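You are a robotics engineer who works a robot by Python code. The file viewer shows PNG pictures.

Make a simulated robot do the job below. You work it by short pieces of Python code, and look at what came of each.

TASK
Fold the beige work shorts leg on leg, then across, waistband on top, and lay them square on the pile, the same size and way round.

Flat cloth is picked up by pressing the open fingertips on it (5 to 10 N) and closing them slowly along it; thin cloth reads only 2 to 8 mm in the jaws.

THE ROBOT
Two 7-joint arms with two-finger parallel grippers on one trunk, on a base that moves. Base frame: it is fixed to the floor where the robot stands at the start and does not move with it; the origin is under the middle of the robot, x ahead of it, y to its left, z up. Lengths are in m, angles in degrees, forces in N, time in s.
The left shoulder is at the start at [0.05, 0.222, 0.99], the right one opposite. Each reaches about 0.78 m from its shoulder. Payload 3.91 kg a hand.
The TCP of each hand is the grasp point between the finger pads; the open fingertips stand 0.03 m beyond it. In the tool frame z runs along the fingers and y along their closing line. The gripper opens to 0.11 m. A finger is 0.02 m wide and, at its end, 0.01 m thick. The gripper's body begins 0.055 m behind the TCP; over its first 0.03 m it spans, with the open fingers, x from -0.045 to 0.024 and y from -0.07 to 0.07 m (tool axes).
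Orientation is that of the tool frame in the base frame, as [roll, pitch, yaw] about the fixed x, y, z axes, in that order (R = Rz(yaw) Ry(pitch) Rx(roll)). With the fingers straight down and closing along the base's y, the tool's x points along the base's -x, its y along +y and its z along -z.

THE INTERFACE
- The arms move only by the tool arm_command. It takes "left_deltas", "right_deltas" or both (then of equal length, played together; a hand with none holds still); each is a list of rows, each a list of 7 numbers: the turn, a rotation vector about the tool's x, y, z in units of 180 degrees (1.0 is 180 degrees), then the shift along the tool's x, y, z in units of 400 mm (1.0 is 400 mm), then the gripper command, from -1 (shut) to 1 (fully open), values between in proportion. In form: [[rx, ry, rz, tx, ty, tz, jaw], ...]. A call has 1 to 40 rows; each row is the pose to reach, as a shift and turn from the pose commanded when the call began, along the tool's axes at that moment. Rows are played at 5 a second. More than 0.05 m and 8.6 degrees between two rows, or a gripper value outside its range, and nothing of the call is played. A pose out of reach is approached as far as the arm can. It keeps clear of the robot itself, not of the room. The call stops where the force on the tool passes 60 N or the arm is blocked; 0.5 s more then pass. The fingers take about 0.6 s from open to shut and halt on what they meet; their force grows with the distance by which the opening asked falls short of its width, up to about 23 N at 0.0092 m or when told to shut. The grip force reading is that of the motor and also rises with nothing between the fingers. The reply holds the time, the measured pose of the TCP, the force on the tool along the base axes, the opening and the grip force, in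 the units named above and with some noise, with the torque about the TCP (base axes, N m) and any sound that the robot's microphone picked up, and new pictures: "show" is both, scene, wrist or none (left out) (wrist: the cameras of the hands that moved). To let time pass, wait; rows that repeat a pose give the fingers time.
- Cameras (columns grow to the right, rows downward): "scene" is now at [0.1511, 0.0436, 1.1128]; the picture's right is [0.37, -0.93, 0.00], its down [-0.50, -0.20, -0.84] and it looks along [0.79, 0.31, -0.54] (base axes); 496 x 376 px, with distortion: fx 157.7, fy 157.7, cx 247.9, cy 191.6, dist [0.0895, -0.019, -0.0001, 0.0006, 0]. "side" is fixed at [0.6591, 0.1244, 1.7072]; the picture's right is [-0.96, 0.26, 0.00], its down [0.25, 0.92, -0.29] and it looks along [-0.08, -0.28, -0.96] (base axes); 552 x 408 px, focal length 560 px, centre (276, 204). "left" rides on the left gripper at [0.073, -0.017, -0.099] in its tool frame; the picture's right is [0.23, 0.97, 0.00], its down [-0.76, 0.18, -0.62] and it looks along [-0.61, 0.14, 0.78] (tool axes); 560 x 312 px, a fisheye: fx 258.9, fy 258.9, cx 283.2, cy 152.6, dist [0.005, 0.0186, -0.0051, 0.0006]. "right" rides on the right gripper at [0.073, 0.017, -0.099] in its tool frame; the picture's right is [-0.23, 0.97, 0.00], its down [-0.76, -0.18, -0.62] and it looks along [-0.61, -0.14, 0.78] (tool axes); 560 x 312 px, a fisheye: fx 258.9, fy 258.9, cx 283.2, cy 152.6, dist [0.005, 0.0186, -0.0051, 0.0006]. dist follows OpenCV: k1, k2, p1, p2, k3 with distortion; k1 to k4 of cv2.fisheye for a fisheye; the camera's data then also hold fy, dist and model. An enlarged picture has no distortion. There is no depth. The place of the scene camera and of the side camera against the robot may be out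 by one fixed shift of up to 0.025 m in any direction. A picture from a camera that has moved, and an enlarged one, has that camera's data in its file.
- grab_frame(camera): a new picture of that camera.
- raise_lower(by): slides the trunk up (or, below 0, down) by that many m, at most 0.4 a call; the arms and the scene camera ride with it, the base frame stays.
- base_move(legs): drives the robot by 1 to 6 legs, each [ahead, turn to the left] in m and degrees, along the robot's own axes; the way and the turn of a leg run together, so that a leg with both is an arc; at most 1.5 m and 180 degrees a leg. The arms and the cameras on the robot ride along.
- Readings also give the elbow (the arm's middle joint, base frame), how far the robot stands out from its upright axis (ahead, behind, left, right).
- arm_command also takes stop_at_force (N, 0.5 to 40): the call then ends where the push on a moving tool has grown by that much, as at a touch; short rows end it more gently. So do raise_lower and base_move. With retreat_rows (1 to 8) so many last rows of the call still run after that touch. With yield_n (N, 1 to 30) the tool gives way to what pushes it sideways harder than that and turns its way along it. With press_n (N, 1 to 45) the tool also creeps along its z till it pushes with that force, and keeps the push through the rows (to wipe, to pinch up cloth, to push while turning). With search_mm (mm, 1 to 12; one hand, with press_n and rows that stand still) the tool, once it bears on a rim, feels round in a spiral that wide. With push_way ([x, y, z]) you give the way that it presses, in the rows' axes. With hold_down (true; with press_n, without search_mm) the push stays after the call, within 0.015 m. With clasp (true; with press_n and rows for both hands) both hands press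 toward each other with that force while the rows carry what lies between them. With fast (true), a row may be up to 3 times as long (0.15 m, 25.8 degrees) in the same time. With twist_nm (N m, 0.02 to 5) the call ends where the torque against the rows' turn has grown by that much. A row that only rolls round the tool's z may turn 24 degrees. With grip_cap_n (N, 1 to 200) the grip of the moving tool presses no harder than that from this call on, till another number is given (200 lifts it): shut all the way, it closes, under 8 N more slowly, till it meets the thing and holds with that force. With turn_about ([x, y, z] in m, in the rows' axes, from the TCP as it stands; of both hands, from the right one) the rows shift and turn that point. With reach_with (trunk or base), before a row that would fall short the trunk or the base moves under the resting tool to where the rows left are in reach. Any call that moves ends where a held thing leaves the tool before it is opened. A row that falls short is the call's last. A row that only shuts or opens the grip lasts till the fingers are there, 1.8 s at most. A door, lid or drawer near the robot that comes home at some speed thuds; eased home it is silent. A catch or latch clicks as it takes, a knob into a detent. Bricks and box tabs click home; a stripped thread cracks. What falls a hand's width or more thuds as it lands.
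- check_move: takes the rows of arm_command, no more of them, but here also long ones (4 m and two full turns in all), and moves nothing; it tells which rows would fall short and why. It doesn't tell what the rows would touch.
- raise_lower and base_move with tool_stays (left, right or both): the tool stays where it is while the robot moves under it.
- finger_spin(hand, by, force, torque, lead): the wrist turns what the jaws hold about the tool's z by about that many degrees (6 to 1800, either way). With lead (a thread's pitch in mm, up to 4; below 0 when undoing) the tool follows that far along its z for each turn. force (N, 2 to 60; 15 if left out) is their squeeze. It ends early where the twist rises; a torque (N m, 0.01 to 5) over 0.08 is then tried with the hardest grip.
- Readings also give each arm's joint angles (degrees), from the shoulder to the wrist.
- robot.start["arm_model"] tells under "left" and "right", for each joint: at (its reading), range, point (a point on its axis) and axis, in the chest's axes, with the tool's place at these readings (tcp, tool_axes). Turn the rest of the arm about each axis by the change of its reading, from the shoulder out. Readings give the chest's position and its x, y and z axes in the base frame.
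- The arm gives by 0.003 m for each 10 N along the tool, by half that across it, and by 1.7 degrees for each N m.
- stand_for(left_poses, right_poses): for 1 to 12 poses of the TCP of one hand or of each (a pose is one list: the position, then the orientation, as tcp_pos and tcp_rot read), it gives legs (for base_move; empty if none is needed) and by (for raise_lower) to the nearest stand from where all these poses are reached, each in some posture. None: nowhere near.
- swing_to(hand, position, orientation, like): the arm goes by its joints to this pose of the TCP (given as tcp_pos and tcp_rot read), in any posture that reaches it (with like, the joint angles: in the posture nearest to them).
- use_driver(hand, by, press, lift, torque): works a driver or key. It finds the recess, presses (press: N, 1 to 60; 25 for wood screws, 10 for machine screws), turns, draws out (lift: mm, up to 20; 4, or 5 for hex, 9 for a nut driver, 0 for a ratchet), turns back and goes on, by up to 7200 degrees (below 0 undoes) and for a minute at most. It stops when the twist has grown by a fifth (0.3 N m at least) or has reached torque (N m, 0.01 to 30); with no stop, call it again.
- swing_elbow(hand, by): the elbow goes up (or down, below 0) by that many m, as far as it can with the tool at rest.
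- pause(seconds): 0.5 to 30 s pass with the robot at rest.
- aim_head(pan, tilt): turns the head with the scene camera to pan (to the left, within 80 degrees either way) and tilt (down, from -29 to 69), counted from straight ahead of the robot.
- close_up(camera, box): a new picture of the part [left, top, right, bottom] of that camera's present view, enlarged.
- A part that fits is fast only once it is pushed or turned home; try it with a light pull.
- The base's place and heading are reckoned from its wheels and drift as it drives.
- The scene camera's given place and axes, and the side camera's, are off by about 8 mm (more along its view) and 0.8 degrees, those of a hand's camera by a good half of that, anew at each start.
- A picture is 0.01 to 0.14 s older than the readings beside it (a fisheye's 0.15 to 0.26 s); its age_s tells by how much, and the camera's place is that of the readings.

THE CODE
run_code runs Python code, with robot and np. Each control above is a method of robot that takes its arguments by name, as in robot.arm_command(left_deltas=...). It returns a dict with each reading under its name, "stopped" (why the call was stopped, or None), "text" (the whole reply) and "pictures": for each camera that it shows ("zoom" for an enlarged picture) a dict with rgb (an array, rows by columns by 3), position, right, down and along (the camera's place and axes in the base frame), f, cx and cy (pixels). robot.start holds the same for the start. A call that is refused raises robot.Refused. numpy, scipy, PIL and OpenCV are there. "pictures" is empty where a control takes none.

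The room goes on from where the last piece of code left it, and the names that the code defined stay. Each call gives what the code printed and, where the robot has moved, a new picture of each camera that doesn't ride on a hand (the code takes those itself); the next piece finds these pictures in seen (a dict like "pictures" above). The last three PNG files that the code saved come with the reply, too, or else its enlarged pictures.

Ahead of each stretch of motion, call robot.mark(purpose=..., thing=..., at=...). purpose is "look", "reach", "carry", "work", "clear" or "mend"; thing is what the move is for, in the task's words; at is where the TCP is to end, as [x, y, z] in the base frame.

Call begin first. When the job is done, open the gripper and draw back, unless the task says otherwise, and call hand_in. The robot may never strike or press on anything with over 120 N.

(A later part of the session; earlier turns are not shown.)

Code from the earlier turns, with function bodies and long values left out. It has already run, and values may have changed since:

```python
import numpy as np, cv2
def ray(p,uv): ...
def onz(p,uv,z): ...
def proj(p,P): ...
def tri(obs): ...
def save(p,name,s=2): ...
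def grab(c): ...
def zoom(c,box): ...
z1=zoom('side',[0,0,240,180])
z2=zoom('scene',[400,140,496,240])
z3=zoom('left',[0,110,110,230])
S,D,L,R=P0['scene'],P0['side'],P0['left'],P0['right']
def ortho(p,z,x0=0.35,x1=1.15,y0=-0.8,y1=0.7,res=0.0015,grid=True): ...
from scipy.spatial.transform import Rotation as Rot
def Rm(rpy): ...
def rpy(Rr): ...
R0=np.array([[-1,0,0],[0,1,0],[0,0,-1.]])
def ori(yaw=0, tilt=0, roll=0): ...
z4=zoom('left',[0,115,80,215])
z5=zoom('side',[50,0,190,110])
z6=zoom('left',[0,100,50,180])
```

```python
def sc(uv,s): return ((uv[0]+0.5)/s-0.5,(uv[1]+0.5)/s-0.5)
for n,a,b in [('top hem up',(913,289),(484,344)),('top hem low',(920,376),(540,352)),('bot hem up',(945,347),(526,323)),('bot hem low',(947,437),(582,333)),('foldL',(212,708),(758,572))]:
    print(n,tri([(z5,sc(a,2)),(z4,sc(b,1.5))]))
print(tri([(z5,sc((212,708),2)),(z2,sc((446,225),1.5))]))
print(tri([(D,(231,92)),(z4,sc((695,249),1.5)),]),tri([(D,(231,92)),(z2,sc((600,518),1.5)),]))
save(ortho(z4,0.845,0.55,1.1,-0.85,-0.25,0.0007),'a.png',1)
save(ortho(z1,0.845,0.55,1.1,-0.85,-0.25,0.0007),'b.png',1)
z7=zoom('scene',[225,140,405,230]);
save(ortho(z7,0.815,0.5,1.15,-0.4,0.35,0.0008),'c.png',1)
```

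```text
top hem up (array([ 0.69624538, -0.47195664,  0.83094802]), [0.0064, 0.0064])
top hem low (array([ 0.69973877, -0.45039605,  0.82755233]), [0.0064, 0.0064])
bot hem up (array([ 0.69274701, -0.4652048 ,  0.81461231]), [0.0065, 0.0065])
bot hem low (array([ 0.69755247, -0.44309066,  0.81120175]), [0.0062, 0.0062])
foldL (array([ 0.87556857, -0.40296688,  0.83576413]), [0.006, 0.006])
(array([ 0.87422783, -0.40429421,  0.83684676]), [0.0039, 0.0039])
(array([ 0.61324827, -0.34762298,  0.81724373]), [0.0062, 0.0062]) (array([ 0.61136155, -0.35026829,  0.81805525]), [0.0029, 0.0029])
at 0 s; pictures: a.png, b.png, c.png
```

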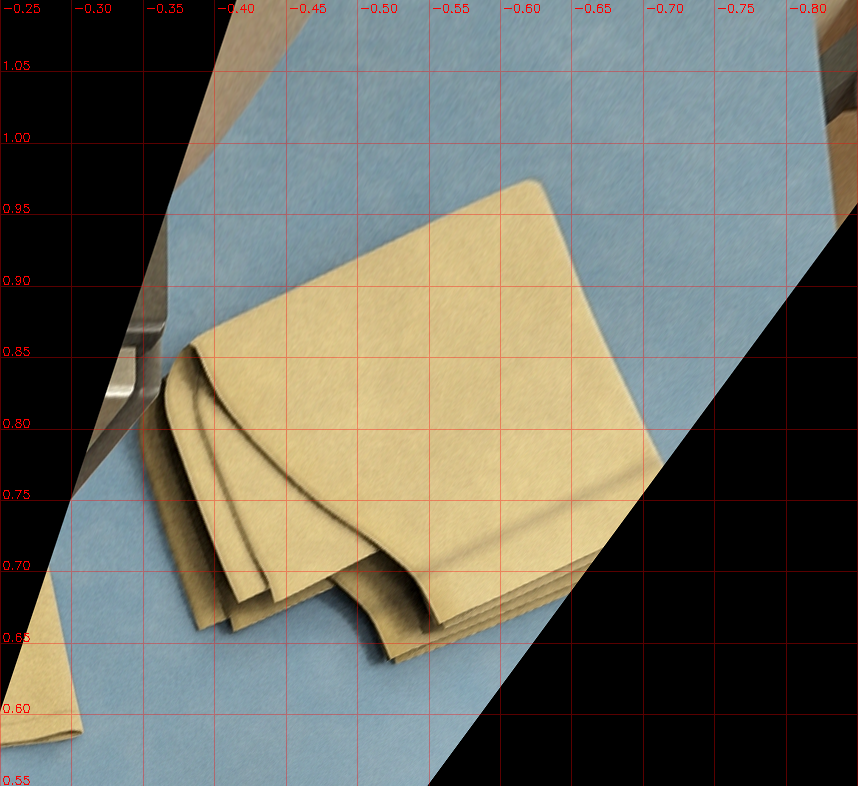

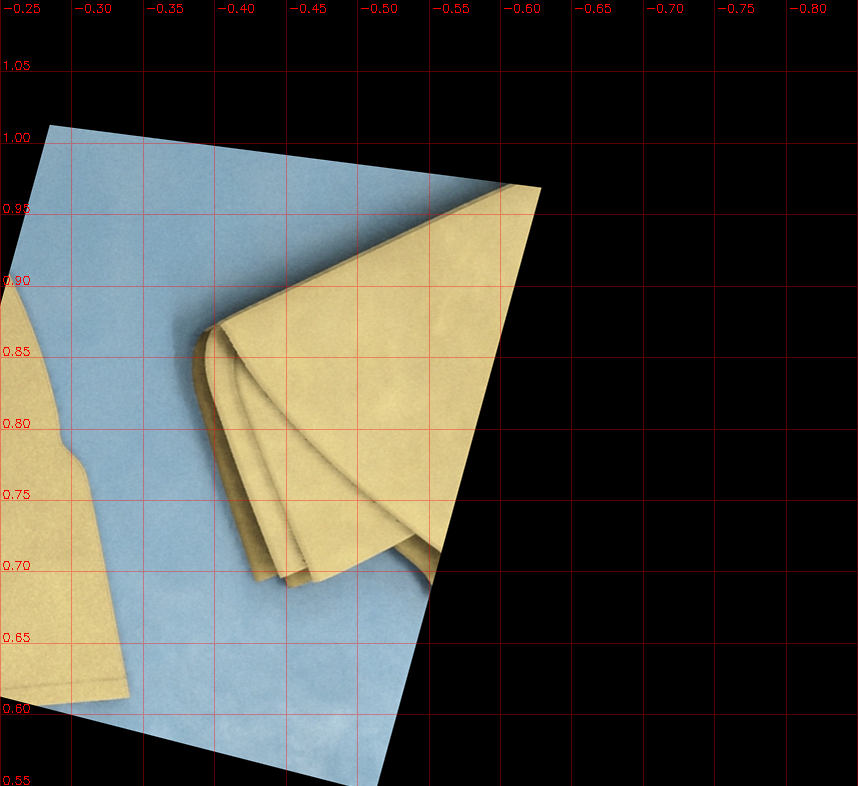

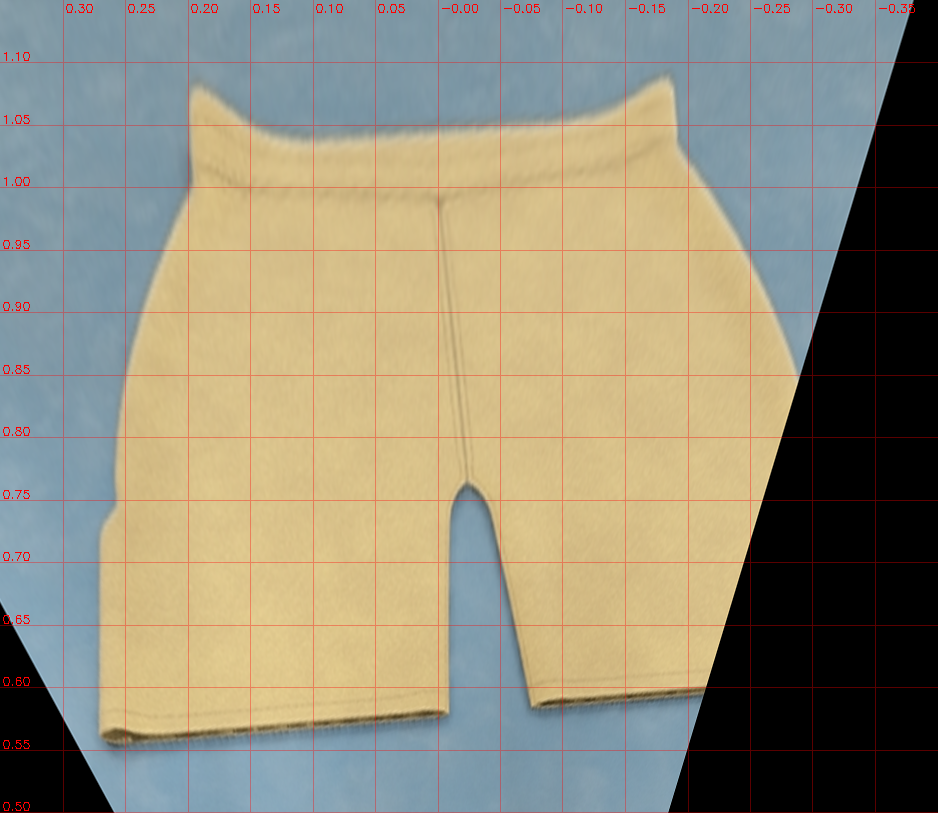

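```python
from scipy.optimize import least_squares
AM=robot.start['arm_model']
def fk(h,q):
    m=AM[h];Rr=np.eye(3);t=np.zeros(3);pts=[]
    for i in range(7):
        a=np.array(m['axis'][i]);a=a/np.linalg.norm(a);p=np.array(m['point'][i])
        pts.append(Rr@p+t)
        Ri=Rot.from_rotvec(a*np.radians(q[i]-m['at'][i])).as_matrix()
        t=Rr@(p-Ri@p)+t;Rr=Rr@Ri
    return Rr@np.array(m['tcp'])+t,Rr@np.array(m['tool_axes']).T,np.array(pts)
def Rz(a): return Rot.from_euler('z',a,degrees=True).as_matrix()
def ik(h,P,Rr,st,q0=None,zc=0.99):
    Rb=Rz(st[2]);Pl=Rb.T@(np.array(P)-[st[0],st[1],zc]);Rl=Rb.T@Rr
    m=AM[h];lo,hi=np.array(m['range']).T;q0=np.array(m['at'] if q0 is None else q0,float)
    def f(q):
        p,r,_=fk(h,q)
        return np.r_[(p-Pl)*1000,Rot.from_matrix(r@Rl.T).as_rotvec()*200,(q-q0)*0.004]
    s=least_squares(f,np.clip(q0,lo+3.1,hi-3.1),bounds=(lo+3,hi-3),max_nfev=60)
    e=np.linalg.norm(s.fun[:6]);pts=fk(h,s.x)[2]
    return s.x,e,Rb@pts[3]+[st[0],st[1],zc]
# shorts frame
TH=4.8;O=np.array([0.583,-0.043,0]);U=Rz(TH)[:,0];V=Rz(TH)[:,1];Z=np.array([0,0,1.])
def W(u,v,z): return O+u*U+v*V+z*Z
def UV(P): P=np.array(P)-O; return np.stack([P@U,P@V],-1)
print('outline',UV([[0.611,-0.350,0],[0.563,0.27,0],[0.763,-0.026,0],[1.035,-0.198,0],[1.0,0.198,0],[0.992,-0.004,0],[1.047,0,0]]).round(3))
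def oriL(yaw,tilt,lean,roll=0):
    # lean>0: wrist leans to +v (left), fingers point to -v
    return Rz(yaw)@Rot.from_euler('x',-lean,degrees=True).as_matrix()@ori(0,tilt,roll)
print(oriL(0,0,30)[:,2])
def tcp_of(tip,Rr): return np.array(tip)-0.03*Rr[:,2]
ZT=0.81
for st,back in [((0.33,0.15,-50),0.2),((0.33,0.1,-40),0.2),((0.32,0.15,-60),0.25),((0.31,0.1,-70),0.35)]:
    st2=(st[0]-back*np.cos(np.radians(st[2])),st[1]-back*np.sin(np.radians(st[2])),st[2])
    print(st,np.round(st2,2))
    for h,u,vv,tl in [('left',0.40,0.175,25),('right',0.05,0.275,10)]:
        q=None
        for s_,v,z,ln in [(st,-vv,0,0),(st,0,vv,15),(st2,0,vv,15),(st2,vv,0.02,30)]:
            Rr=oriL(TH,tl,ln);q,e,el=ik(h,tcp_of(W(u,v,ZT+z),Rr),Rr,s_,q)
            print(' ',h,v,round(e,1),q.round(0),el.round(2))
```

```text
outline [[ 0.002 -0.308]
 [ 0.006  0.314]
 [ 0.181  0.002]
 [ 0.437 -0.192]
 [ 0.436  0.205]
 [ 0.411  0.005]
 [ 0.466  0.004]]
[ 0.        -0.5       -0.8660254]
(0.33, 0.15, -50) [  0.2   0.3 -50. ]
  left -0.175 0.0 [ 101.    8. -139.   25.  -65.   72. -111.] [0.74 0.05 1.03]
  left 0 0.0 [ 143.   52. -132.   86.  -83.   77.  -97.] [0.79 0.3  1.14]
  left 0 36.9 [ 108.   15. -102.    8.  -90.   71. -130.] [0.63 0.23 1.08]
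  left 0.175 0.0 [ 102.   69. -105.   76.  -96.   51. -108.] [0.69 0.49 1.01]
  right -0.275 36.4 [  97.   19.  -94.   77.  -90.   78. -169.] [ 0.31 -0.3   1.02]
  right 0 0.0 [ 134.   -9.  -76.   70.  -68.  107. -152.] [ 0.37 -0.15  1.19]
  right 0 55.9 [ 122.  -12.  -80.   45.  -90.   98. -169.] [ 0.28 -0.01  1.15]
  right 0.275 94.4 [ 102.  -20.  -90.   90. -106.   86. -130.] [ 0.33 -0.01  1.04]
(0.33, 0.1, -40) [  0.18   0.23 -40.  ]
  left -0.175 0.0 [ 100.   -0. -138.   22.  -64.   72. -115.] [0.73 0.04 1.03]
  left 0 0.0 [ 144.   41. -139.   83.  -72.   68. -104.] [0.74 0.29 1.17]
  left 0 47.0 [ 108.   11. -119.    8.  -69.   67. -136.] [0.6  0.21 1.07]
  left 0.175 0.0 [ 110.   56. -123.   63.  -73.   43. -125.] [0.64 0.44 1.04]
  right -0.275 0.0 [ 103.   31. -102.   88.  -81.   76. -169.] [ 0.34 -0.37  1.04]
  right 0 0.0 [ 141.   -5.  -84.   75.  -58.  104. -142.] [ 0.39 -0.19  1.22]
  right 0 29.1 [ 123.  -15.  -79.   38.  -90.  105. -169.] [ 0.31 -0.05  1.15]
  right 0.275 114.4 [ 101.  -20.  -90.   87. -105.   85. -124.] [ 0.35 -0.05  1.04]
(0.32, 0.15, -60) [  0.19   0.37 -60.  ]
  left -0.175 0.0 [ 111.   28. -140.   49.  -74.   69. -100.] [0.78 0.06 1.07]
  left 0 0.0 [ 151.   70. -131.   92.  -94.   89.  -97.] [0.81 0.3  1.09]
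  left 0 44.1 [ 107.   23.  -82.    8. -113.   71. -128.] [0.63 0.25 1.07]
  left 0.175 75.7 [  97.   41. -134.    5.  -36.   71. -150.] [0.69 0.32 1.  ]
  right -0.275 56.6 [  98.    4.  -97.   68.  -90.   73. -169.] [ 0.3  -0.26  1.03]
  right 0 0.0 [ 137.  -20.  -76.   57.  -67.  104. -162.] [ 0.35 -0.1   1.19]
  right 0 98.2 [ 122.  -16.  -85.   44.  -90.   85. -169.] [0.24 0.06 1.14]
  right 0.275 97.2 [ 100.  -20.  -90.   90. -111.   81. -140.] [0.27 0.04 1.04]
(0.31, 0.1, -70) [  0.19   0.43 -70.  ]
  left -0.175 0.0 [ 126.   57. -144.   75.  -91.   72.  -92.] [0.82 0.07 1.08]
  left 0 0.0 [ 141.   95.  -98.  100. -111.  112. -109.] [0.81 0.23 0.98]
  left 0 53.2 [ 108.   31.  -90.    8. -108.   69. -126.] [0.63 0.27 1.07]
  left 0.175 71.7 [  98.   48. -137.    5.  -36.   69. -147.] [0.69 0.33 1.  ]
  right -0.275 58.2 [  97.  -12.  -95.   62.  -90.   73. -169.] [ 0.29 -0.26  1.03]
  right 0 37.3 [ 157.  -20.  -90.   64.  -40.   81. -169.] [ 0.27 -0.08  1.24]
  right 0 140.7 [ 122.  -20.  -90.   45.  -90.   70. -169.] [0.19 0.13 1.14]
  right 0.275 106.9 [  97.  -20.  -90.   88. -115.   75. -150.] [0.2  0.09 1.02]
at 0 s; pictures: none, as the robot has not moved
```

```python
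def axes_at(h,q):
    m=AM[h];Rr=np.eye(3);out=[]
    for i in range(7):
        a=np.array(m['axis'][i]);a=a/np.linalg.norm(a);out.append(Rr@a)
        Rr=Rr@Rot.from_rotvec(a*np.radians(q[i]-m['at'][i])).as_matrix()
    return np.array(out)
for h in ['left','right']:
    p,r,pts=fk(h,np.zeros(7));print(h,p.round(3),r.round(2),pts.round(4),axes_at(h,np.zeros(7)).round(3),sep='\n')
```

```text
left
[ 0.05   0.222 -0.776]
[[-1.  0.  0.]
 [ 0.  1. -0.]
 [-0. -0. -1.]]
[[ 0.05    0.1578  0.    ]
 [ 0.05    0.2222  0.    ]
 [ 0.05    0.2222 -0.0893]
 [ 0.07    0.2221 -0.2977]
 [ 0.0501  0.2222 -0.3898]
 [ 0.0501  0.2221 -0.5857]
 [ 0.0501  0.2221 -0.6407]]
[[ 0. -1.  0.]
 [ 1.  0. -0.]
 [ 0.  0.  1.]
 [-0. -1.  0.]
 [-0.  0.  1.]
 [-0. -1.  0.]
 [-0.  0.  1.]]
right
[ 0.05  -0.222 -0.776]
[[-1. -0. -0.]
 [-0.  1. -0.]
 [ 0. -0. -1.]]
[[ 0.05   -0.1578  0.    ]
 [ 0.05   -0.2222  0.    ]
 [ 0.0501 -0.2223 -0.0893]
 [ 0.0701 -0.2222 -0.2977]
 [ 0.0501 -0.2222 -0.3898]
 [ 0.0501 -0.2222 -0.5856]
 [ 0.0501 -0.2222 -0.6406]]
[[ 0. -1.  0.]
 [-1.  0.  0.]
 [-0. -0. -1.]
 [-0. -1.  0.]
 [-0. -0. -1.]
 [ 0. -1.  0.]
 [-0. -0. -1.]]
at 0 s; pictures: none, as the robot has not moved
```

```python
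import warnings; warnings.filterwarnings('ignore')
LO,HI=np.array(AM['left']['range']).T
a_=np.array([0.02,0,-0.2977]);b_=np.array([-0.02,0,-0.288])
la,lb=np.linalg.norm(a_),np.linalg.norm(b_);off=np.arctan2(0.02,0.2977)+np.arctan2(0.02,0.288)
PSI=np.radians(np.arange(0,360,6.))
def rY(a):
    c,s=np.cos(a),np.sin(a);return np.array([[c,0,s],[0,1,0],[-s,0,c]])
def ika(h,P,Rr,st,zc=0.99):
    s=1 if h=='left' else -1
    Rb=Rz(st[2]);org=np.array([st[0],st[1],zc]);Pl=Rb.T@(np.array(P)-org);Rl=Rb.T@Rr
    Sh=np.array([0.05,s*0.2222,0]);w=Pl-0.19*Rl[:,2]-Sh;d=np.linalg.norm(w)
    c=(d*d-la*la-lb*lb)/(2*la*lb)
    if abs(c)>1: return None
    q4=np.arccos(c)+off;Re=rY(-q4);w0=a_+Re@b_
    e1=w0/np.linalg.norm(w0);e2=np.array([0,1.,0]);F0=np.stack([e1,e2,np.cross(e1,e2)],1)
    f1=w/d;g=np.cross(Z,f1);g/=np.linalg.norm(g);k=np.cross(f1,g)
    f2=np.cos(PSI)[:,None]*g+np.sin(PSI)[:,None]*k
    F=np.stack([np.tile(f1,(len(PSI),1)),f2,np.cross(f1,f2)],2)
    Rs=F@F0.T
    # Rs=Ry(a)Rx(b)Rz(c)
    b=np.arcsin(np.clip(-Rs[:,1,2],-1,1));a=np.arctan2(Rs[:,0,2],Rs[:,2,2]);cc=np.arctan2(Rs[:,1,0],Rs[:,1,1])
    Rw=np.transpose(Rs@Re,(0,2,1))@Rl@R0.T
    be=np.arccos(np.clip(Rw[:,2,2],-1,1));al=np.arctan2(Rw[:,1,2],Rw[:,0,2]);ga=np.arctan2(Rw[:,2,1],-Rw[:,2,0])
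    out=[]
    for (A,B,C) in [(a,b,cc),(a+np.pi,np.pi-b,cc+np.pi)]:
        for (A2,B2,C2) in [(al,be,ga),(al+np.pi,-be,ga+np.pi)]:
            q=np.degrees(np.stack([-A,s*B,s*C,np.full_like(A,q4),s*A2,-B2,s*C2],1));out.append((q+180)%360-180)
    q=np.concatenate(out);el=np.tile((Rs@a_+Sh)@Rb.T+org,(4,1))
    return q,el,d
def best(h,P,Rr,st,zc=0.99,zmin=0.93,q6=1):
    r=ika(h,P,Rr,st,zc)
    if r is None: return -99,None,None
    q,el,d=r
    m=np.minimum(q-LO,HI-q);m[:,3]-=12;m=m.min(1)
    m=np.where((el[:,2]>zmin)&(q[:,5]*q6>-5),m,-90)
    i=m.argmax();return m[i],q[i].round(0),el[i].round(2)
r=ika('left',robot.start['left_tcp_pos'],Rm(robot.start['left_tcp_rot']),(0,0,0));print(r[0][np.abs(r[0]-AM['left']['at']).sum(1).argmin()])
r=ika('right',robot.start['right_tcp_pos'],Rm(robot.start['right_tcp_rot']),(0,0,0));print(r[0][np.abs(r[0]-AM['right']['at']).sum(1).argmin()])
def stand(d,v,hd): # d: distance of the axis from the table's edge
    p=W(-0.103-d,v,0);return (p[0],p[1],hd)
import time;t0=time.time()
def score(st,poses,zc=0.99):
    ms=[]
    for h,tip,ln,tls in poses:
        b=(-99,0,0)
        for tl in tls:
            for ro in (0,180):
                Rr=oriL(TH,tl,ln,ro);m=best(h,tcp_of(tip,Rr),Rr,st,zc)[0]
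                if m>b[0]:b=(round(float(m)),tl,ro)
        ms.append(b)
    return ms
for name,far,near in [('A','left','right'),('B','right','left')]:
    for ph,sg,z,ln in [('start',-1,0,0),('end',1,0.02,25)]:
        res=[]
        for d in (0.14,0.2,0.26):
            for v in np.arange(-0.6,0.61,0.1):
                for hd in (range(-75,1,15) if name=='A' else range(0,76,15)):
                    st=stand(d,v,hd+TH)
                    ms=score(st,[(far,W(0.40,sg*0.175,ZT+z),ln,(0,30)),(near,W(0.05,sg*0.275,ZT+z),ln,(0,25))])
                    res.append((min(m[0] for m in ms),d,round(v,2),hd,ms))
        res.sort(key=lambda r:-r[0]);print(name,ph,time.time()-t0)
        for r in res[:14]:print('  ',r)
```

```text
[ 158.09141157   35.42087772 -112.16149636   97.07386784  -34.56743378
  105.06916854 -121.68517426]
[ 146.25774046   39.19415923 -105.03401901  109.03156767  -42.75176247
   97.66679352 -112.79717807]
A start 0.5622720718383789
   (36, 0.14, np.float64(0.2), -60, [(36, 30, 180), (41, 25, 180)])
   (35, 0.14, np.float64(0.1), -45, [(37, 30, 180), (35, 0, 180)])
   (34, 0.14, np.float64(-0.0), -45, [(34, 30, 180), (35, 0, 180)])
   (33, 0.2, np.float64(-0.1), -30, [(42, 30, 180), (33, 0, 0)])
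   (32, 0.14, np.float64(0.1), -60, [(32, 30, 0), (38, 25, 180)])
   (32, 0.26, np.float64(-0.0), -45, [(36, 30, 0), (32, 25, 180)])
   (31, 0.2, np.float64(-0.0), -30, [(31, 30, 0), (35, 0, 180)])
   (29, 0.2, np.float64(-0.2), -15, [(45, 30, 0), (29, 0, 0)])
   (28, 0.2, np.float64(-0.3), 0, [(34, 30, 180), (28, 0, 180)])
   (28, 0.2, np.float64(-0.0), -45, [(39, 30, 180), (28, 25, 0)])
   (28, 0.2, np.float64(0.1), -60, [(37, 30, 0), (28, 25, 180)])
   (28, 0.26, np.float64(-0.1), -30, [(32, 30, 180), (28, 25, 0)])
   (27, 0.14, np.float64(-0.0), -60, [(28, 30, 180), (27, 25, 0)])
   (26, 0.2, np.float64(-0.1), -45, [(37, 30, 180), (26, 25, 0)])
A end 1.099261999130249
   (24, 0.14, np.float64(0.6), -60, [(49, 30, 0), (24, 25, 180)])
   (23, 0.14, np.float64(0.5), -30, [(27, 30, 0), (23, 0, 180)])
   (22, 0.2, np.float64(0.5), -45, [(39, 30, 0), (22, 25, 0)])
   (20, 0.14, np.float64(0.4), -15, [(23, 30, 0), (20, 0, 180)])
   (19, 0.2, np.float64(0.6), -60, [(30, 30, 180), (19, 25, 180)])
   (18, 0.14, np.float64(0.3), 0, [(18, 30, 0), (22, 0, 0)])
   (17, 0.2, np.float64(0.4), -30, [(41, 30, 0), (17, 25, 180)])
   (16, 0.14, np.float64(0.5), -45, [(49, 30, 180), (16, 0, 180)])
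   (15, 0.14, np.float64(0.5), -60, [(44, 0, 180), (15, 25, 0)])
   (15, 0.14, np.float64(0.6), -45, [(15, 30, 0), (27, 0, 180)])
   (14, 0.14, np.float64(0.4), -30, [(50, 30, 0), (14, 0, 180)])
   (13, 0.14, np.float64(0.6), -75, [(42, 30, 180), (13, 25, 180)])
   (11, 0.2, np.float64(0.3), -15, [(36, 30, 180), (11, 25, 0)])
   (10, 0.14, np.float64(0.3), -15, [(44, 30, 180), (10, 0, 0)])
B start 1.6250638961791992
   (28, 0.14, np.float64(-0.5), 45, [(28, 30, 0), (30, 0, 0)])
   (23, 0.14, np.float64(-0.5), 60, [(33, 30, 0), (23, 25, 180)])
   (23, 0.14, np.float64(-0.4), 30, [(32, 30, 180), (23, 0, 180)])
   (22, 0.14, np.float64(-0.2), 0, [(22, 30, 0), (24, 0, 180)])
   (21, 0.14, np.float64(-0.3), 15, [(28, 30, 0), (21, 0, 180)])
   (19, 0.2, np.float64(-0.4), 45, [(39, 30, 180), (19, 25, 180)])
   (18, 0.14, np.float64(-0.6), 75, [(32, 30, 180), (18, 25, 180)])
   (18, 0.2, np.float64(-0.5), 60, [(38, 30, 0), (18, 25, 0)])
   (16, 0.14, np.float64(-0.4), 45, [(35, 30, 0), (16, 0, 180)])
   (15, 0.2, np.float64(-0.3), 30, [(42, 30, 180), (15, 25, 180)])
   (14, 0.14, np.float64(-0.3), 30, [(37, 30, 180), (14, 0, 0)])
   (13, 0.26, np.float64(-0.4), 45, [(16, 30, 0), (13, 25, 0)])
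   (12, 0.14, np.float64(-0.5), 75, [(34, 0, 180), (12, 25, 0)])
   (12, 0.14, np.float64(-0.4), 60, [(32, 30, 0), (12, 25, 180)])
B end 2.2285234928131104
   (29, 0.2, np.float64(0.3), 15, [(34, 30, 180), (29, 0, 180)])
   (29, 0.2, np.float64(0.4), 0, [(35, 30, 180), (29, 0, 180)])
   (28, 0.2, np.float64(0.1), 30, [(28, 30, 180), (37, 0, 180)])
   (28, 0.26, np.float64(0.1), 45, [(28, 30, 180), (30, 25, 180)])
   (28, 0.26, np.float64(0.2), 30, [(33, 30, 180), (28, 25, 180)])
   (27, 0.2, np.float64(0.2), 30, [(27, 30, 0), (33, 0, 0)])
   (26, 0.14, np.float64(0.1), 60, [(26, 30, 0), (26, 25, 0)])
   (25, 0.2, np.float64(0.2), 45, [(26, 0, 180), (25, 25, 180)])
   (24, 0.2, np.float64(-0.0), 45, [(24, 30, 180), (35, 25, 180)])
   (23, 0.14, np.float64(-0.0), 60, [(23, 0, 180), (36, 25, 180)])
   (23, 0.14, np.float64(0.2), 45, [(23, 30, 180), (23, 0, 0)])
   (23, 0.2, np.float64(-0.1), 60, [(23, 30, 180), (28, 25, 180)])
   (23, 0.2, np.float64(0.1), 45, [(23, 30, 180), (27, 25, 0)])
   (22, 0.14, np.float64(-0.0), 30, [(22, 30, 0), (28, 0, 180)])
at 0 s; pictures: none, as the robot has not moved
```

```python
for n,p,uv in [('right leg',R,(151,102)),('next table leg',R,(118,118)),('left leg',R,(417,19)),('left leg',S,(204,307)),('left leg',L,(335,46)),('right leg L',L,(78,36))]:
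    X=onz(p,uv,0)[0];print(n,X.round(3),UV(X).round(3))
E=onz(D,[(250,0),(423,407)],0.81);print('edge',UV(E))
def segd(p1,p2,q1,q2):
    t=np.linspace(0,1,7)[:,None];A=p1+t*(p2-p1);B=q1+t*(q2-q1)
    return np.linalg.norm(A[:,None]-B[None],axis=2).min()
def legend(st,s,a):
    h=np.radians(st[2]+a/2);c=s*np.sinc(np.radians(a)/2/np.pi)
    return (st[0]+c*np.cos(h),st[1]+c*np.sin(h),st[2]+a)
def bestro(h,tip,ln,tls,ro,st,zc=0.99,yaw=0):
    b=(-99,)
    for tl in tls:
        Rr=oriL(TH+yaw,tl,ln,ro);m,q,el=best(h,tcp_of(tip,Rr),Rr,st,zc)
        if m>b[0]:b=(round(float(m)),tl,q,el)
    return b
res=[];t0=time.time()
UF,UN=0.40,0.06
for d1 in (0.15,):
  for v1 in (-0.25,-0.2,-0.15,-0.1,-0.05):
    for h1 in (55,60,65,70,75):
      s1=stand(d1,v1,h1+TH)
      for roR in (0,180):
       for roL in (0,180):
        e=min(bestro('right',W(UF,0.175,ZT+0.02),15,(20,35),roR,s1)[0],bestro('left',W(UN,0.275,ZT+0.02),15,(20,35),roL,s1)[0])
        if e<8: continue
        for s in (0.1,0.15,0.2,0.25,0.3,0.35):
          for a in (0,10,20,30,40,50):
            s0=legend(s1,-s,-a)
            b=min(bestro('right',W(UF,-0.175,ZT),0,(20,35),roR,s0)[0],bestro('left',W(UN,-0.275,ZT),0,(0,15,30),roL,s0)[0])
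            if b>3: res.append((min(b,e),b,e,d1,v1,h1,roR,roL,s,a,np.round(s0,2)))
res.sort(key=lambda r:-r[0]);print(time.time()-t0)
for r in res[:25]:print(r)
```

```text
right leg [ 0.631 -0.945  0.   ] [-0.028 -0.903]
next table leg [ 0.657 -1.219  0.   ] [-0.024 -1.178]
left leg [0.505 0.447 0.   ] [-0.037  0.495]
left leg [0.485 0.458 0.   ] [-0.056  0.507]
left leg [0.487 0.448 0.   ] [-0.055  0.497]
right leg L [ 0.633 -0.949  0.   ] [-0.026 -0.907]
edge [[-0.09515744 -0.4851531 ]
 [-0.10107373  0.28339605]]
4.111948728561401
(19, 19, 24, 0.15, -0.2, 65, 0, 0, 0.1, 50, array([ 0.28, -0.33, 19.8 ]))
(19, 19, 26, 0.15, -0.2, 65, 0, 180, 0.1, 50, array([ 0.28, -0.33, 19.8 ]))
(19, 19, 24, 0.15, -0.2, 65, 180, 0, 0.1, 50, array([ 0.28, -0.33, 19.8 ]))
(19, 19, 26, 0.15, -0.2, 65, 180, 180, 0.1, 50, array([ 0.28, -0.33, 19.8 ]))
(18, 18, 22, 0.15, -0.2, 70, 0, 0, 0.1, 50, array([ 0.29, -0.34, 24.8 ]))
(18, 18, 23, 0.15, -0.2, 70, 0, 180, 0.1, 50, array([ 0.29, -0.34, 24.8 ]))
(18, 18, 22, 0.15, -0.2, 70, 180, 0, 0.1, 50, array([ 0.29, -0.34, 24.8 ]))
(18, 18, 23, 0.15, -0.2, 70, 180, 180, 0.1, 50, array([ 0.29, -0.34, 24.8 ]))
(16, 16, 22, 0.15, -0.2, 70, 0, 0, 0.15, 40, array([ 0.26, -0.38, 34.8 ]))
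(16, 16, 23, 0.15, -0.2, 70, 0, 180, 0.15, 40, array([ 0.26, -0.38, 34.8 ]))
(16, 16, 22, 0.15, -0.2, 70, 180, 0, 0.15, 40, array([ 0.26, -0.38, 34.8 ]))
(16, 16, 23, 0.15, -0.2, 70, 180, 180, 0.15, 40, array([ 0.26, -0.38, 34.8 ]))
(15, 15, 17, 0.15, -0.15, 60, 0, 0, 0.1, 50, array([ 0.27, -0.28, 14.8 ]))
(15, 15, 26, 0.15, -0.15, 60, 0, 180, 0.1, 50, array([ 0.27, -0.28, 14.8 ]))
(15, 15, 17, 0.15, -0.15, 60, 180, 0, 0.1, 50, array([ 0.27, -0.28, 14.8 ]))
(15, 15, 26, 0.15, -0.15, 60, 180, 180, 0.1, 50, array([ 0.27, -0.28, 14.8 ]))
(14, 14, 21, 0.15, -0.15, 70, 0, 0, 0.15, 50, array([ 0.25, -0.32, 24.8 ]))
(14, 14, 23, 0.15, -0.15, 70, 0, 180, 0.15, 50, array([ 0.25, -0.32, 24.8 ]))
(14, 14, 21, 0.15, -0.15, 70, 180, 0, 0.15, 50, array([ 0.25, -0.32, 24.8 ]))
(14, 14, 23, 0.15, -0.15, 70, 180, 180, 0.15, 50, array([ 0.25, -0.32, 24.8 ]))
(13, 17, 13, 0.15, -0.2, 60, 0, 0, 0.1, 40, array([ 0.28, -0.33, 24.8 ]))
(13, 14, 13, 0.15, -0.2, 60, 0, 0, 0.15, 30, array([ 0.25, -0.38, 34.8 ]))
(13, 17, 13, 0.15, -0.2, 60, 0, 180, 0.1, 40, array([ 0.28, -0.33, 24.8 ]))
(13, 14, 13, 0.15, -0.2, 60, 0, 180, 0.15, 30, array([ 0.25, -0.38, 34.8 ]))
(13, 17, 13, 0.15, -0.2, 60, 180, 0, 0.1, 40, array([ 0.28, -0.33, 24.8 ]))
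at 0 s; pictures: none, as the robot has not moved
```

```python
robot.mark(purpose='reach',thing='beige work shorts',at=[0.64,-0.32,0.95])
r=robot.base_move(legs=[[0,-49.5],[0.47,0]]);print(r['text'])
S1=grab('scene');D1=grab('side')
save(S1,'a.png',2)
```

```text
clock: 5.3
left_tcp_pos: [0.6222, -0.493, 1.1234]
left_tcp_rot: [-179.9, 0.0, 130.8]
left_force: [0.2, 0.3, 0.6]
left_moment: [-0.04, 0.0, 0.0]
left_gripper_width: 0.11
left_gripper_force: 0.1
left_joint angles: [157.4, 35.7, -111.2, 97.2, -35.0, 105.3, -121.2]
left_elbow: [0.696, -0.229, 1.221]
right_tcp_pos: [0.4051, -0.6884, 1.052]
right_tcp_rot: [-180.0, 0.0, 130.8]
right_force: [-0.8, -1.4, -0.9]
right_moment: [0.26, -0.18, 0.05]
right_gripper_width: 0.11
right_gripper_force: 0.1
right_joint angles: [145.4, 39.4, -104.1, 109.1, -43.2, 98.1, -112.3]
right_elbow: [0.132, -0.765, 1.187]
trunk travel left (down, up): [-0.232, 0.25]
robot x, y, heading: [0.3085, -0.3594, -49.2]
stands out: [0.36, 0.29, 0.45, 0.46]
chest position: [0.3071, -0.3614, 0.9905]
chest axes: [[0.653, -0.7573, -0.0001], [0.7573, 0.653, 0.0001], [0.0, -0.0001, 1.0]]
head pan, tilt: [21.4, 32.4]
at 5 s; pictures: scene, side, a.png
```

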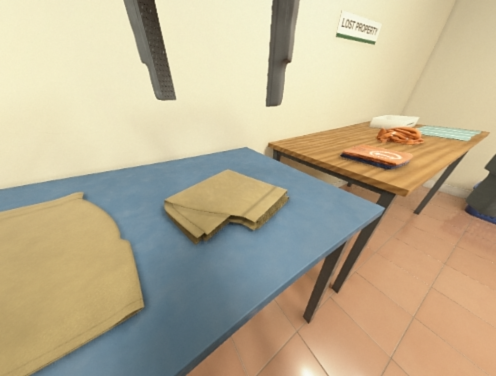

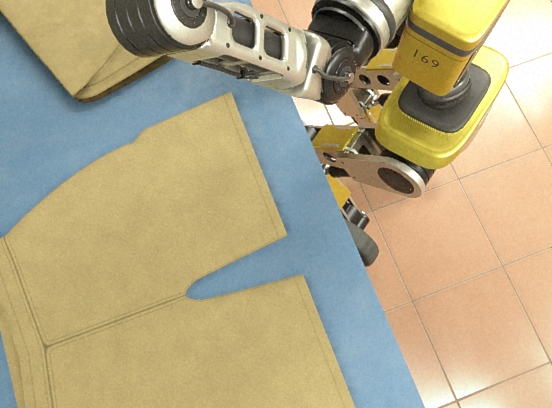

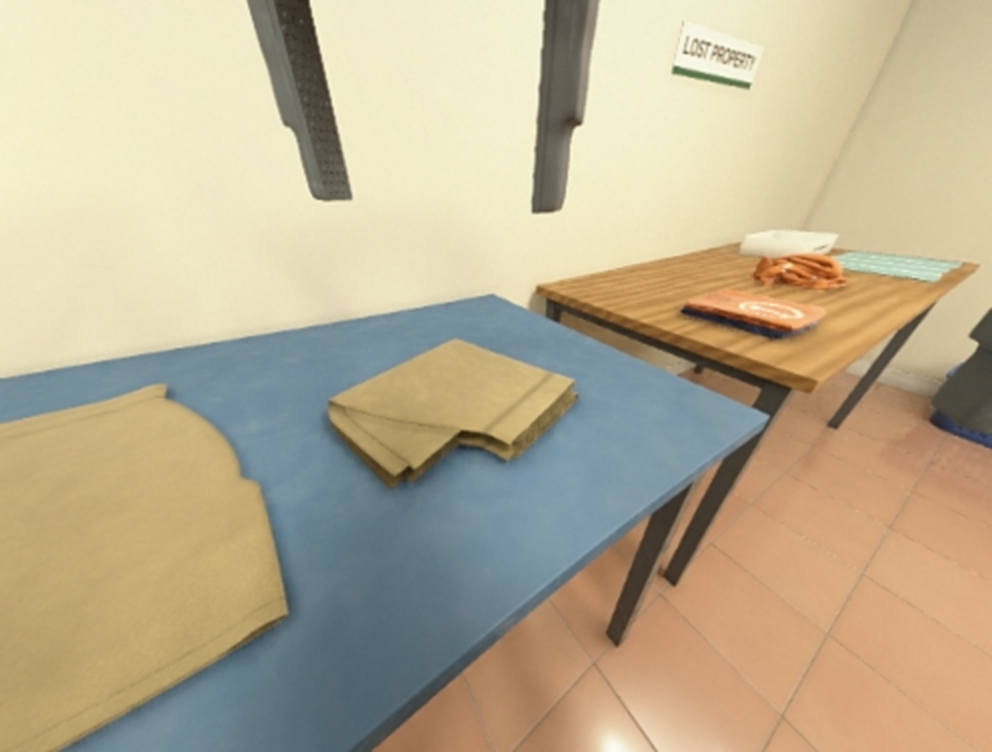

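```python
zp=zoom('scene',[150,155,300,255]); zb=zoom('side',[280,0,552,230]); zs=zoom('scene',[0,180,160,376])
save(zp,'a.png',1.5);save(zb,'b.png',2)
save(ortho(zp,0.838,0.55,1.1,-0.85,-0.25,0.0007),'c.png',1)
print(UV(onz(S1,[(143.5,305),(383,208),(177,375)],0.812)))
```

```text
[[ 0.02369492 -0.31832635]
 [-0.06677019 -0.93019976]
 [-0.08356044 -0.34800199]]
at 5 s; pictures: a.png, b.png, c.png
```

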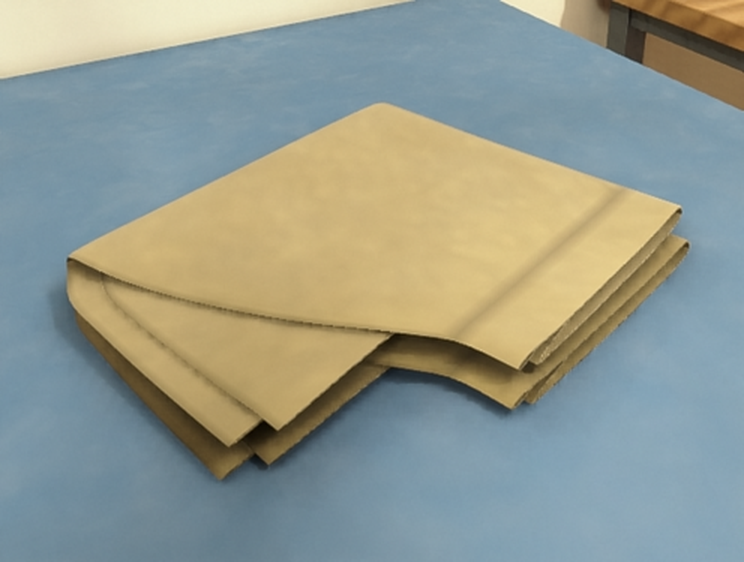

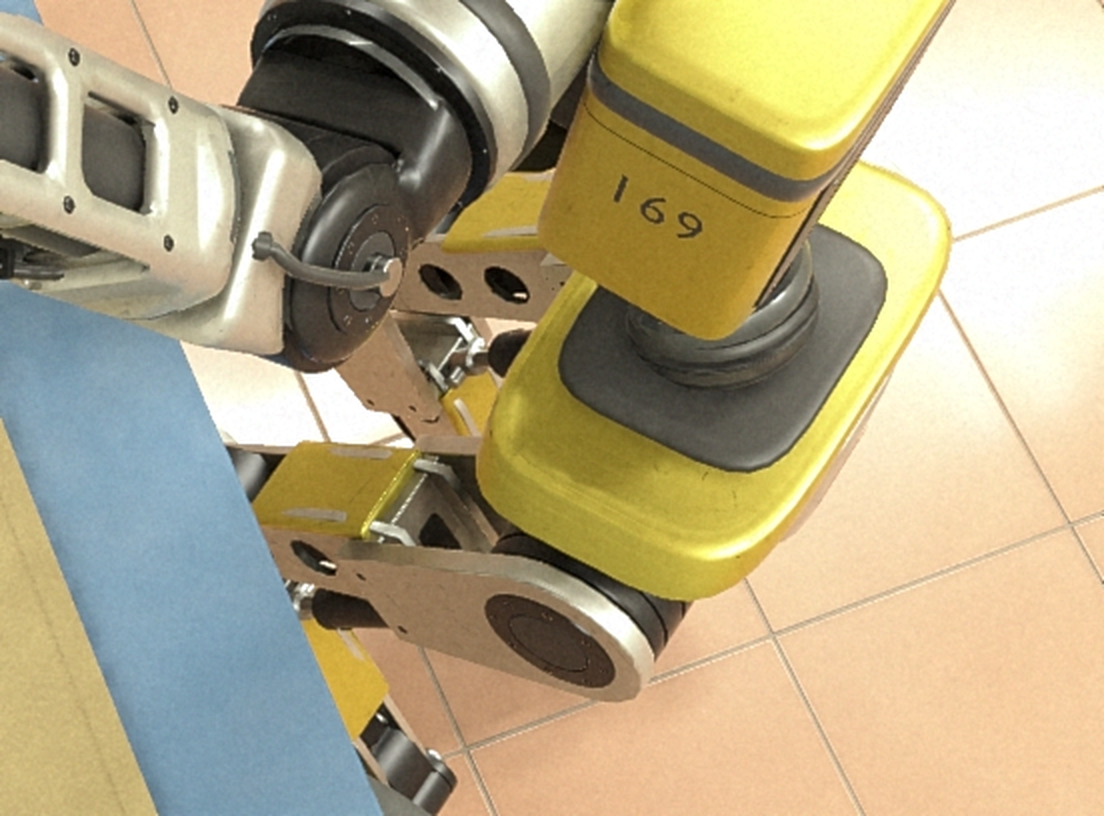

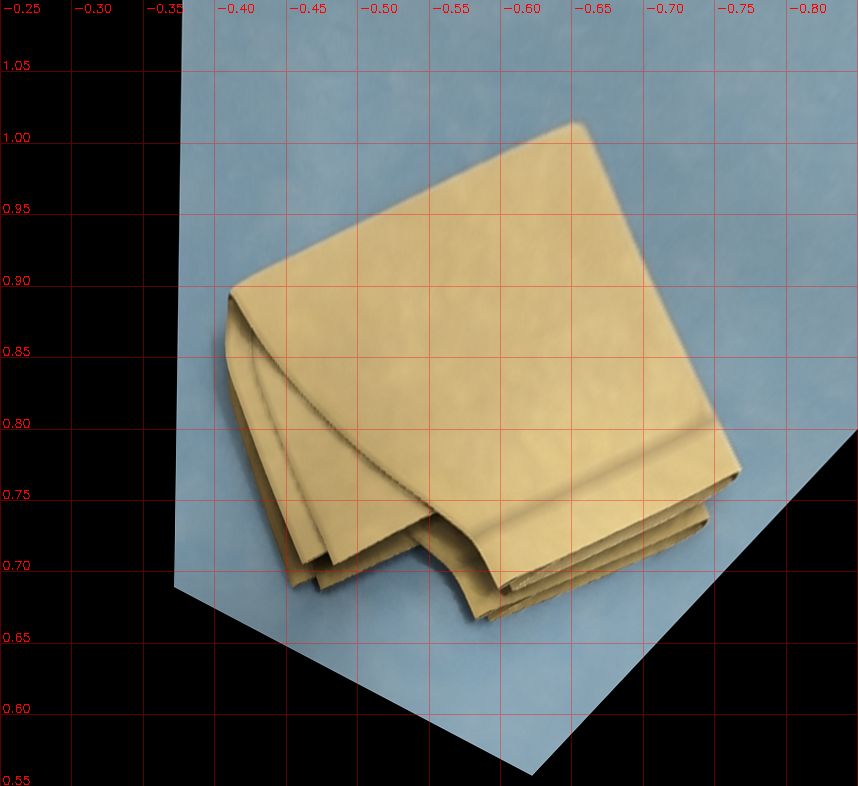

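```python
st=(0.3085,-0.3594,-49.2)
for n,uv in [('torso FL bottom',(540,245)),('torso BL bottom',(722,338)),('torso FL top',(600,45)),('torso BL top',(825,165)),('pelvis FL',(485,430)),('pelvis BL',(740,560)),('pelvis BR',(945,210)),('waist',(720,320))]:
    print(n,[ (z,(Rz(-st[2])@(onz(zb,sc(uv,2),z)[0]-[st[0],st[1],0]))[:2].round(3).tolist()) for z in (0.6,0.7,0.8,0.9,1.0)])
PILE=onz(zp,[sc(a,1.5) for a in [(68,257),(381,102),(683,207),(519,369),(231,446),(277,430)]],0.838);print(PILE.round(3))
print(tri([(zp,sc((68,257),1.5)),(z5,sc((212,708),2))]),tri([(zp,sc((231,446),1.5)),(z5,sc((920,376),2))]),tri([(zp,sc((220,479),1.5)),(z5,sc((947,437),2))]),tri([(S1,(143.5,305)),(D,(231,92))]))
```

```text
torso FL bottom [(0.6, [0.007, -0.1]), (0.7, [-0.006, -0.039]), (0.8, [-0.019, 0.023]), (0.9, [-0.032, 0.084]), (1.0, [-0.045, 0.146])]
torso BL bottom [(0.6, [-0.119, -0.107]), (0.7, [-0.121, -0.045]), (0.8, [-0.122, 0.017]), (0.9, [-0.124, 0.079]), (1.0, [-0.125, 0.142])]
torso FL top [(0.6, [0.049, -0.248]), (0.7, [0.032, -0.173]), (0.8, [0.015, -0.098]), (0.9, [-0.001, -0.023]), (1.0, [-0.018, 0.052])]
torso BL top [(0.6, [-0.114, -0.251]), (0.7, [-0.116, -0.176]), (0.8, [-0.118, -0.1]), (0.9, [-0.12, -0.025]), (1.0, [-0.122, 0.05])]
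pelvis FL [(0.6, [-0.029, 0.028]), (0.7, [-0.039, 0.078]), (0.8, [-0.049, 0.128]), (0.9, [-0.058, 0.178]), (1.0, [-0.068, 0.228])]
pelvis BL [(0.6, [-0.199, 0.016]), (0.7, [-0.193, 0.067]), (0.8, [-0.188, 0.118]), (0.9, [-0.182, 0.169]), (1.0, [-0.177, 0.22])]
pelvis BR [(0.6, [-0.192, -0.264]), (0.7, [-0.187, -0.188]), (0.8, [-0.182, -0.111]), (0.9, [-0.177, -0.035]), (1.0, [-0.172, 0.041])]
waist [(0.6, [-0.112, -0.117]), (0.7, [-0.114, -0.054]), (0.8, [-0.116, 0.009]), (0.9, [-0.119, 0.072]), (1.0, [-0.121, 0.135])]
[[ 0.895 -0.411  0.838]
 [ 1.014 -0.656  0.838]
 [ 0.769 -0.769  0.838]
 [ 0.688 -0.599  0.838]
 [ 0.705 -0.463  0.838]
 [ 0.705 -0.483  0.838]]
(array([ 0.8736063 , -0.40817576,  0.8468137 ]), [0.0053, 0.0053]) (array([ 0.69949743, -0.45758531,  0.83746698]), [0.0067, 0.0067]) (array([ 0.6977342 , -0.4497445 ,  0.82192251]), [0.0069, 0.0069]) (array([ 0.61698773, -0.35703316,  0.82422743]), [0.0091, 0.0091])
at 5 s; pictures: none, as the robot has not moved
```

```python
from scipy.spatial.transform import Slerp
LAST=r
def upd(r):
    global LAST; LAST=r; return r
def pose(h): return np.array(LAST[h+'_tcp_pos'],float),Rm(LAST[h+'_tcp_rot'])
def cur(): return tuple(LAST['robot x, y, heading'])
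def row(p0,R0_,p,Rr,j):
    return list(Rot.from_matrix(R0_.T@Rr).as_rotvec()/np.pi)+list(R0_.T@(np.array(p)-p0)/0.4)+[float(np.clip(j,-1,1))]
def jaw(w): return 2*w/0.11-1
def emu(P,Rr,st):
    c=cur();M=Rz(c[2]-st[2]);return M@(np.array(P)-[st[0],st[1],0])+[c[0],c[1],0],M@Rr
def chk(Lw,Rw):
    kw={}
    for h,ws in (('left',Lw),('right',Rw)):
        if ws is None: continue
        p0,r0=pose(h);kw[h+'_deltas']=[row(p0,r0,*emu(tcp_of(t,Rr),Rr,s_),1) for t,Rr,s_ in ws]
    try: return robot.check_move(**kw)['text']
    except robot.Refused as e: return 'REF '+str(e)
c=cur();print(c,UV([c[0],c[1],0]))
for hd in (15,25,35):
  for adv in (0,0.06):
    s0=legend((c[0],c[1],hd+TH),adv,0);s1=stand(0.15,-0.2,65+TH)
    Rw=[(W(UF,-0.175,ZT+0.1),oriL(TH,30,0),s0),(W(UF,-0.175,ZT),oriL(TH,30,0),s0),(W(UF,-0.1,ZT+0.13),oriL(TH,30,0),s0),(W(UF,-0.1,ZT+0.13),oriL(TH,30,0),s1),(W(UF,0.1,ZT+0.13),oriL(TH,30,5),s1),(W(UF,0.175,ZT+0.02),oriL(TH,30,15),s1)]
    Lw=[(W(UN,-0.275,ZT+0.1),oriL(TH,20,0),s0),(W(UN,-0.275,ZT),oriL(TH,20,0),s0),(W(UN,-0.16,ZT+0.2),oriL(TH,20,10),s0),(W(UN,-0.16,ZT+0.2),oriL(TH,20,10),s1),(W(UN,0.16,ZT+0.2),oriL(TH,25,15),s1),(W(UN,0.275,ZT+0.02),oriL(TH,30,15),s1)]
    print(hd,adv,chk(Lw,Rw))
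```

```text
(0.3085, -0.3594, -49.2) [-0.30001296 -0.29232077]
15 0 left hand would fall short: row 4, 6 (row 4: the arm would meet the robot's body; short by 0.008 m and 1.0 degrees; another posture of the arm reaches the last pose; with reach_with the robot looks for a place from which the rows are in reach)
right hand would fall short: row 1, 3, 4 (row 1: the arm is stretched; short by 0.005 m and 0.0 degrees; another posture of the arm reaches the last pose; with reach_with the robot looks for a place from which the rows are in reach)
15 0.06 left hand would fall short: row 4, 6 (row 4: the arm would meet the robot's body; short by 0.22 m and 34.0 degrees; another posture of the arm reaches the last pose; with reach_with the robot looks for a place from which the rows are in reach)
25 0 left hand would fall short: row 4, 6 (row 4: the arm would meet the robot's body; short by 0.009 m and 1.0 degrees; another posture of the arm reaches the last pose; with reach_with the robot looks for a place from which the rows are in reach)
right hand would fall short: row 3 (row 3: the arm is stretched; short by 0.028 m and 0.0 degrees; another posture of the arm reaches the last pose; with reach_with the robot looks for a place from which the rows are in reach)
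25 0.06 left hand would fall short: row 4, 6 (row 4: the arm would meet the robot's body; short by 0.008 m and 1.0 degrees; another posture of the arm reaches the last pose; with reach_with the robot looks for a place from which the rows are in reach)
35 0 left hand would fall short: row 4, 6 (row 4: the arm would meet the robot's body; short by 0.008 m and 1.0 degrees; another posture of the arm reaches the last pose; with reach_with the robot looks for a place from which the rows are in reach)
35 0.06 left hand would fall short: row 2, 4, 6 (row 2: the arm would meet the robot's body; short by 0.044 m and 0.0 degrees; another posture of the arm reaches the last pose; with reach_with the robot looks for a place from which the rows are in reach)
at 5 s; pictures: scene, side
```

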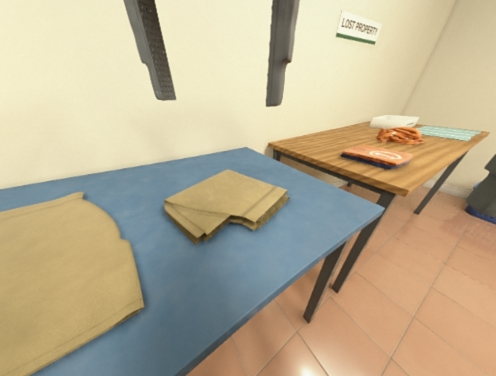

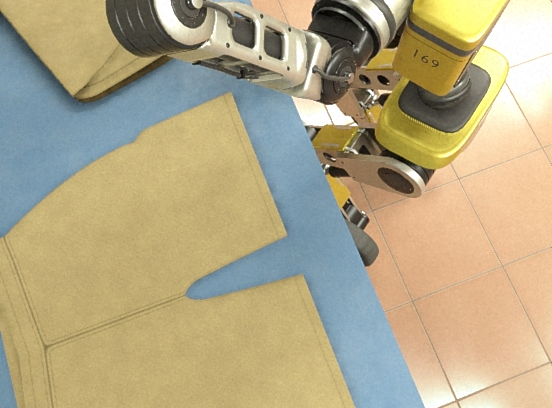

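```python
def cands(h,tip,st,tls,lns,yaws=(0,),ro=0,zc=0.99,mm=6):
    out=[];s=1 if h=='left' else -1
    Rb=Rz(st[2]);org=np.array([st[0],st[1],zc]);Sh=org+Rb@[0.05,s*0.2222,0];head=org+Rb@[0.08,0,0.15];tor=org+Rb@[0.0,0,-0.02]
    for yw in yaws:
      for tl in tls:
        for ln in lns:
            Rr=oriL(TH+yw,tl,ln,ro);P=tcp_of(tip,Rr);r=ika(h,P,Rr,st,zc)
            if r is None: continue
            q,el,d=r
            m=np.minimum(q-LO,HI-q);m[:,3]-=14;m=m.min(1)
            ok=np.where((m>=mm)&(el[:,2]>0.92)&(q[:,5]>0)&(q[:,2]<0))[0][::2]
            Wr=P-0.19*Rr[:,2]
            for i in ok:
                E=el[i];pts=np.array([Sh+(E-Sh)*0.4,Sh+(E-Sh)*0.7,E,E+(Wr-E)*0.33,E+(Wr-E)*0.66,Wr,P-0.12*Rr[:,2],P-0.08*Rr[:,2]+0.04*Rr[:,1],P-0.08*Rr[:,2]-0.04*Rr[:,1],P-0.1*Rr[:,2]+0.06*Rr[:,0]])
                cb=min(np.linalg.norm(pts[2:]-head,axis=1).min()-0.15,np.linalg.norm(pts[3:]-tor,axis=1).min()-0.15)
                if cb>0: out.append((min(m[i],cb*500),yw,tl,ln,q[i],pts))
    return out
def pair(A,B):
    if not A or not B: return (-99,)
    PA=np.array([a[5] for a in A]);PB=np.array([b[5] for b in B])
    d=np.linalg.norm(PA[:,None,:,None]-PB[None,:,None],axis=4).min((2,3))
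    sc_=np.minimum(np.minimum(np.array([a[0] for a in A])[:,None],np.array([b[0] for b in B])[None]),(d-0.11)*400)
    i,j=np.unravel_index(sc_.argmax(),sc_.shape)
    return (round(sc_[i,j]),A[i][1:4],B[j][1:4],round(d[i,j],3))
RF,RN=0.18,0.28
def arcp(u,Rr,a): return W(u,-Rr*np.cos(np.radians(a)),ZT+0.01*(a>0)+0.88*Rr*np.sin(np.radians(a)))
def feas(st,af,an):
    if af==0: lns=(0,)
    elif af==180: lns=(10,)
    else: lns=(-20,0,20)
    return pair(cands('right',arcp(UF,RF,af),st,(20,35,45) if 0<af<180 else (20,35),lns),cands('left',arcp(UN,RN,an),st,(0,20,35),lns))
t0=time.time()
for d,v,hd in [(0.2,-0.29,20),(0.2,-0.29,30),(0.15,-0.28,20),(0.15,-0.28,30),(0.15,-0.25,40),(0.15,-0.2,40),(0.15,-0.2,50),(0.15,-0.2,60),(0.15,-0.15,50),(0.15,-0.15,60),(0.15,-0.1,50),(0.1,-0.2,10),(0.1,-0.2,25),(0.12,-0.1,30),(0.1,-0.1,10),(0.12,0,30)]:
    st=stand(d,v,hd+TH)
    print(d,v,hd,[feas(st,a,a)[0] for a in (0,30,60,90,120,150,180)])
print(time.time()-t0)
```

```text
0.2 -0.29 20 [18, 25, 27, -99, -99, -99, -99]
0.2 -0.29 30 [13, 27, 36, 10, -99, -99, -99]
0.15 -0.28 20 [18, 25, 29, 10, -99, -99, -99]
0.15 -0.28 30 [11, 26, 29, 26, -99, -99, -99]
0.15 -0.25 40 [-99, 14, 25, 27, 17, -99, -99]
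0.15 -0.2 40 [-99, 7, 19, 31, 25, 17, -99]
0.15 -0.2 50 [-99, -99, 8, 32, 20, 12, -99]
0.15 -0.2 60 [-99, -99, 12, 28, 14, 16, 19]
0.15 -0.15 50 [-99, -99, 6, 27, 28, 22, 8]
0.15 -0.15 60 [-99, -99, 4, 19, 22, 16, 13]
0.15 -0.1 50 [-99, -99, 2, 14, 30, 23, 13]
0.1 -0.2 10 [13, 8, 2, 19, -99, -99, -99]
0.1 -0.2 25 [-99, 8, -99, 24, 22, -99, -99]
0.12 -0.1 30 [-99, -99, 4, 21, 22, 24, -99]
0.1 -0.1 10 [-99, 17, 5, 18, 17, 8, -99]
0.12 0 30 [-99, -99, -99, 9, 31, 27, 20]
1.099405288696289
at 5 s; pictures: none, as the robot has not moved
```

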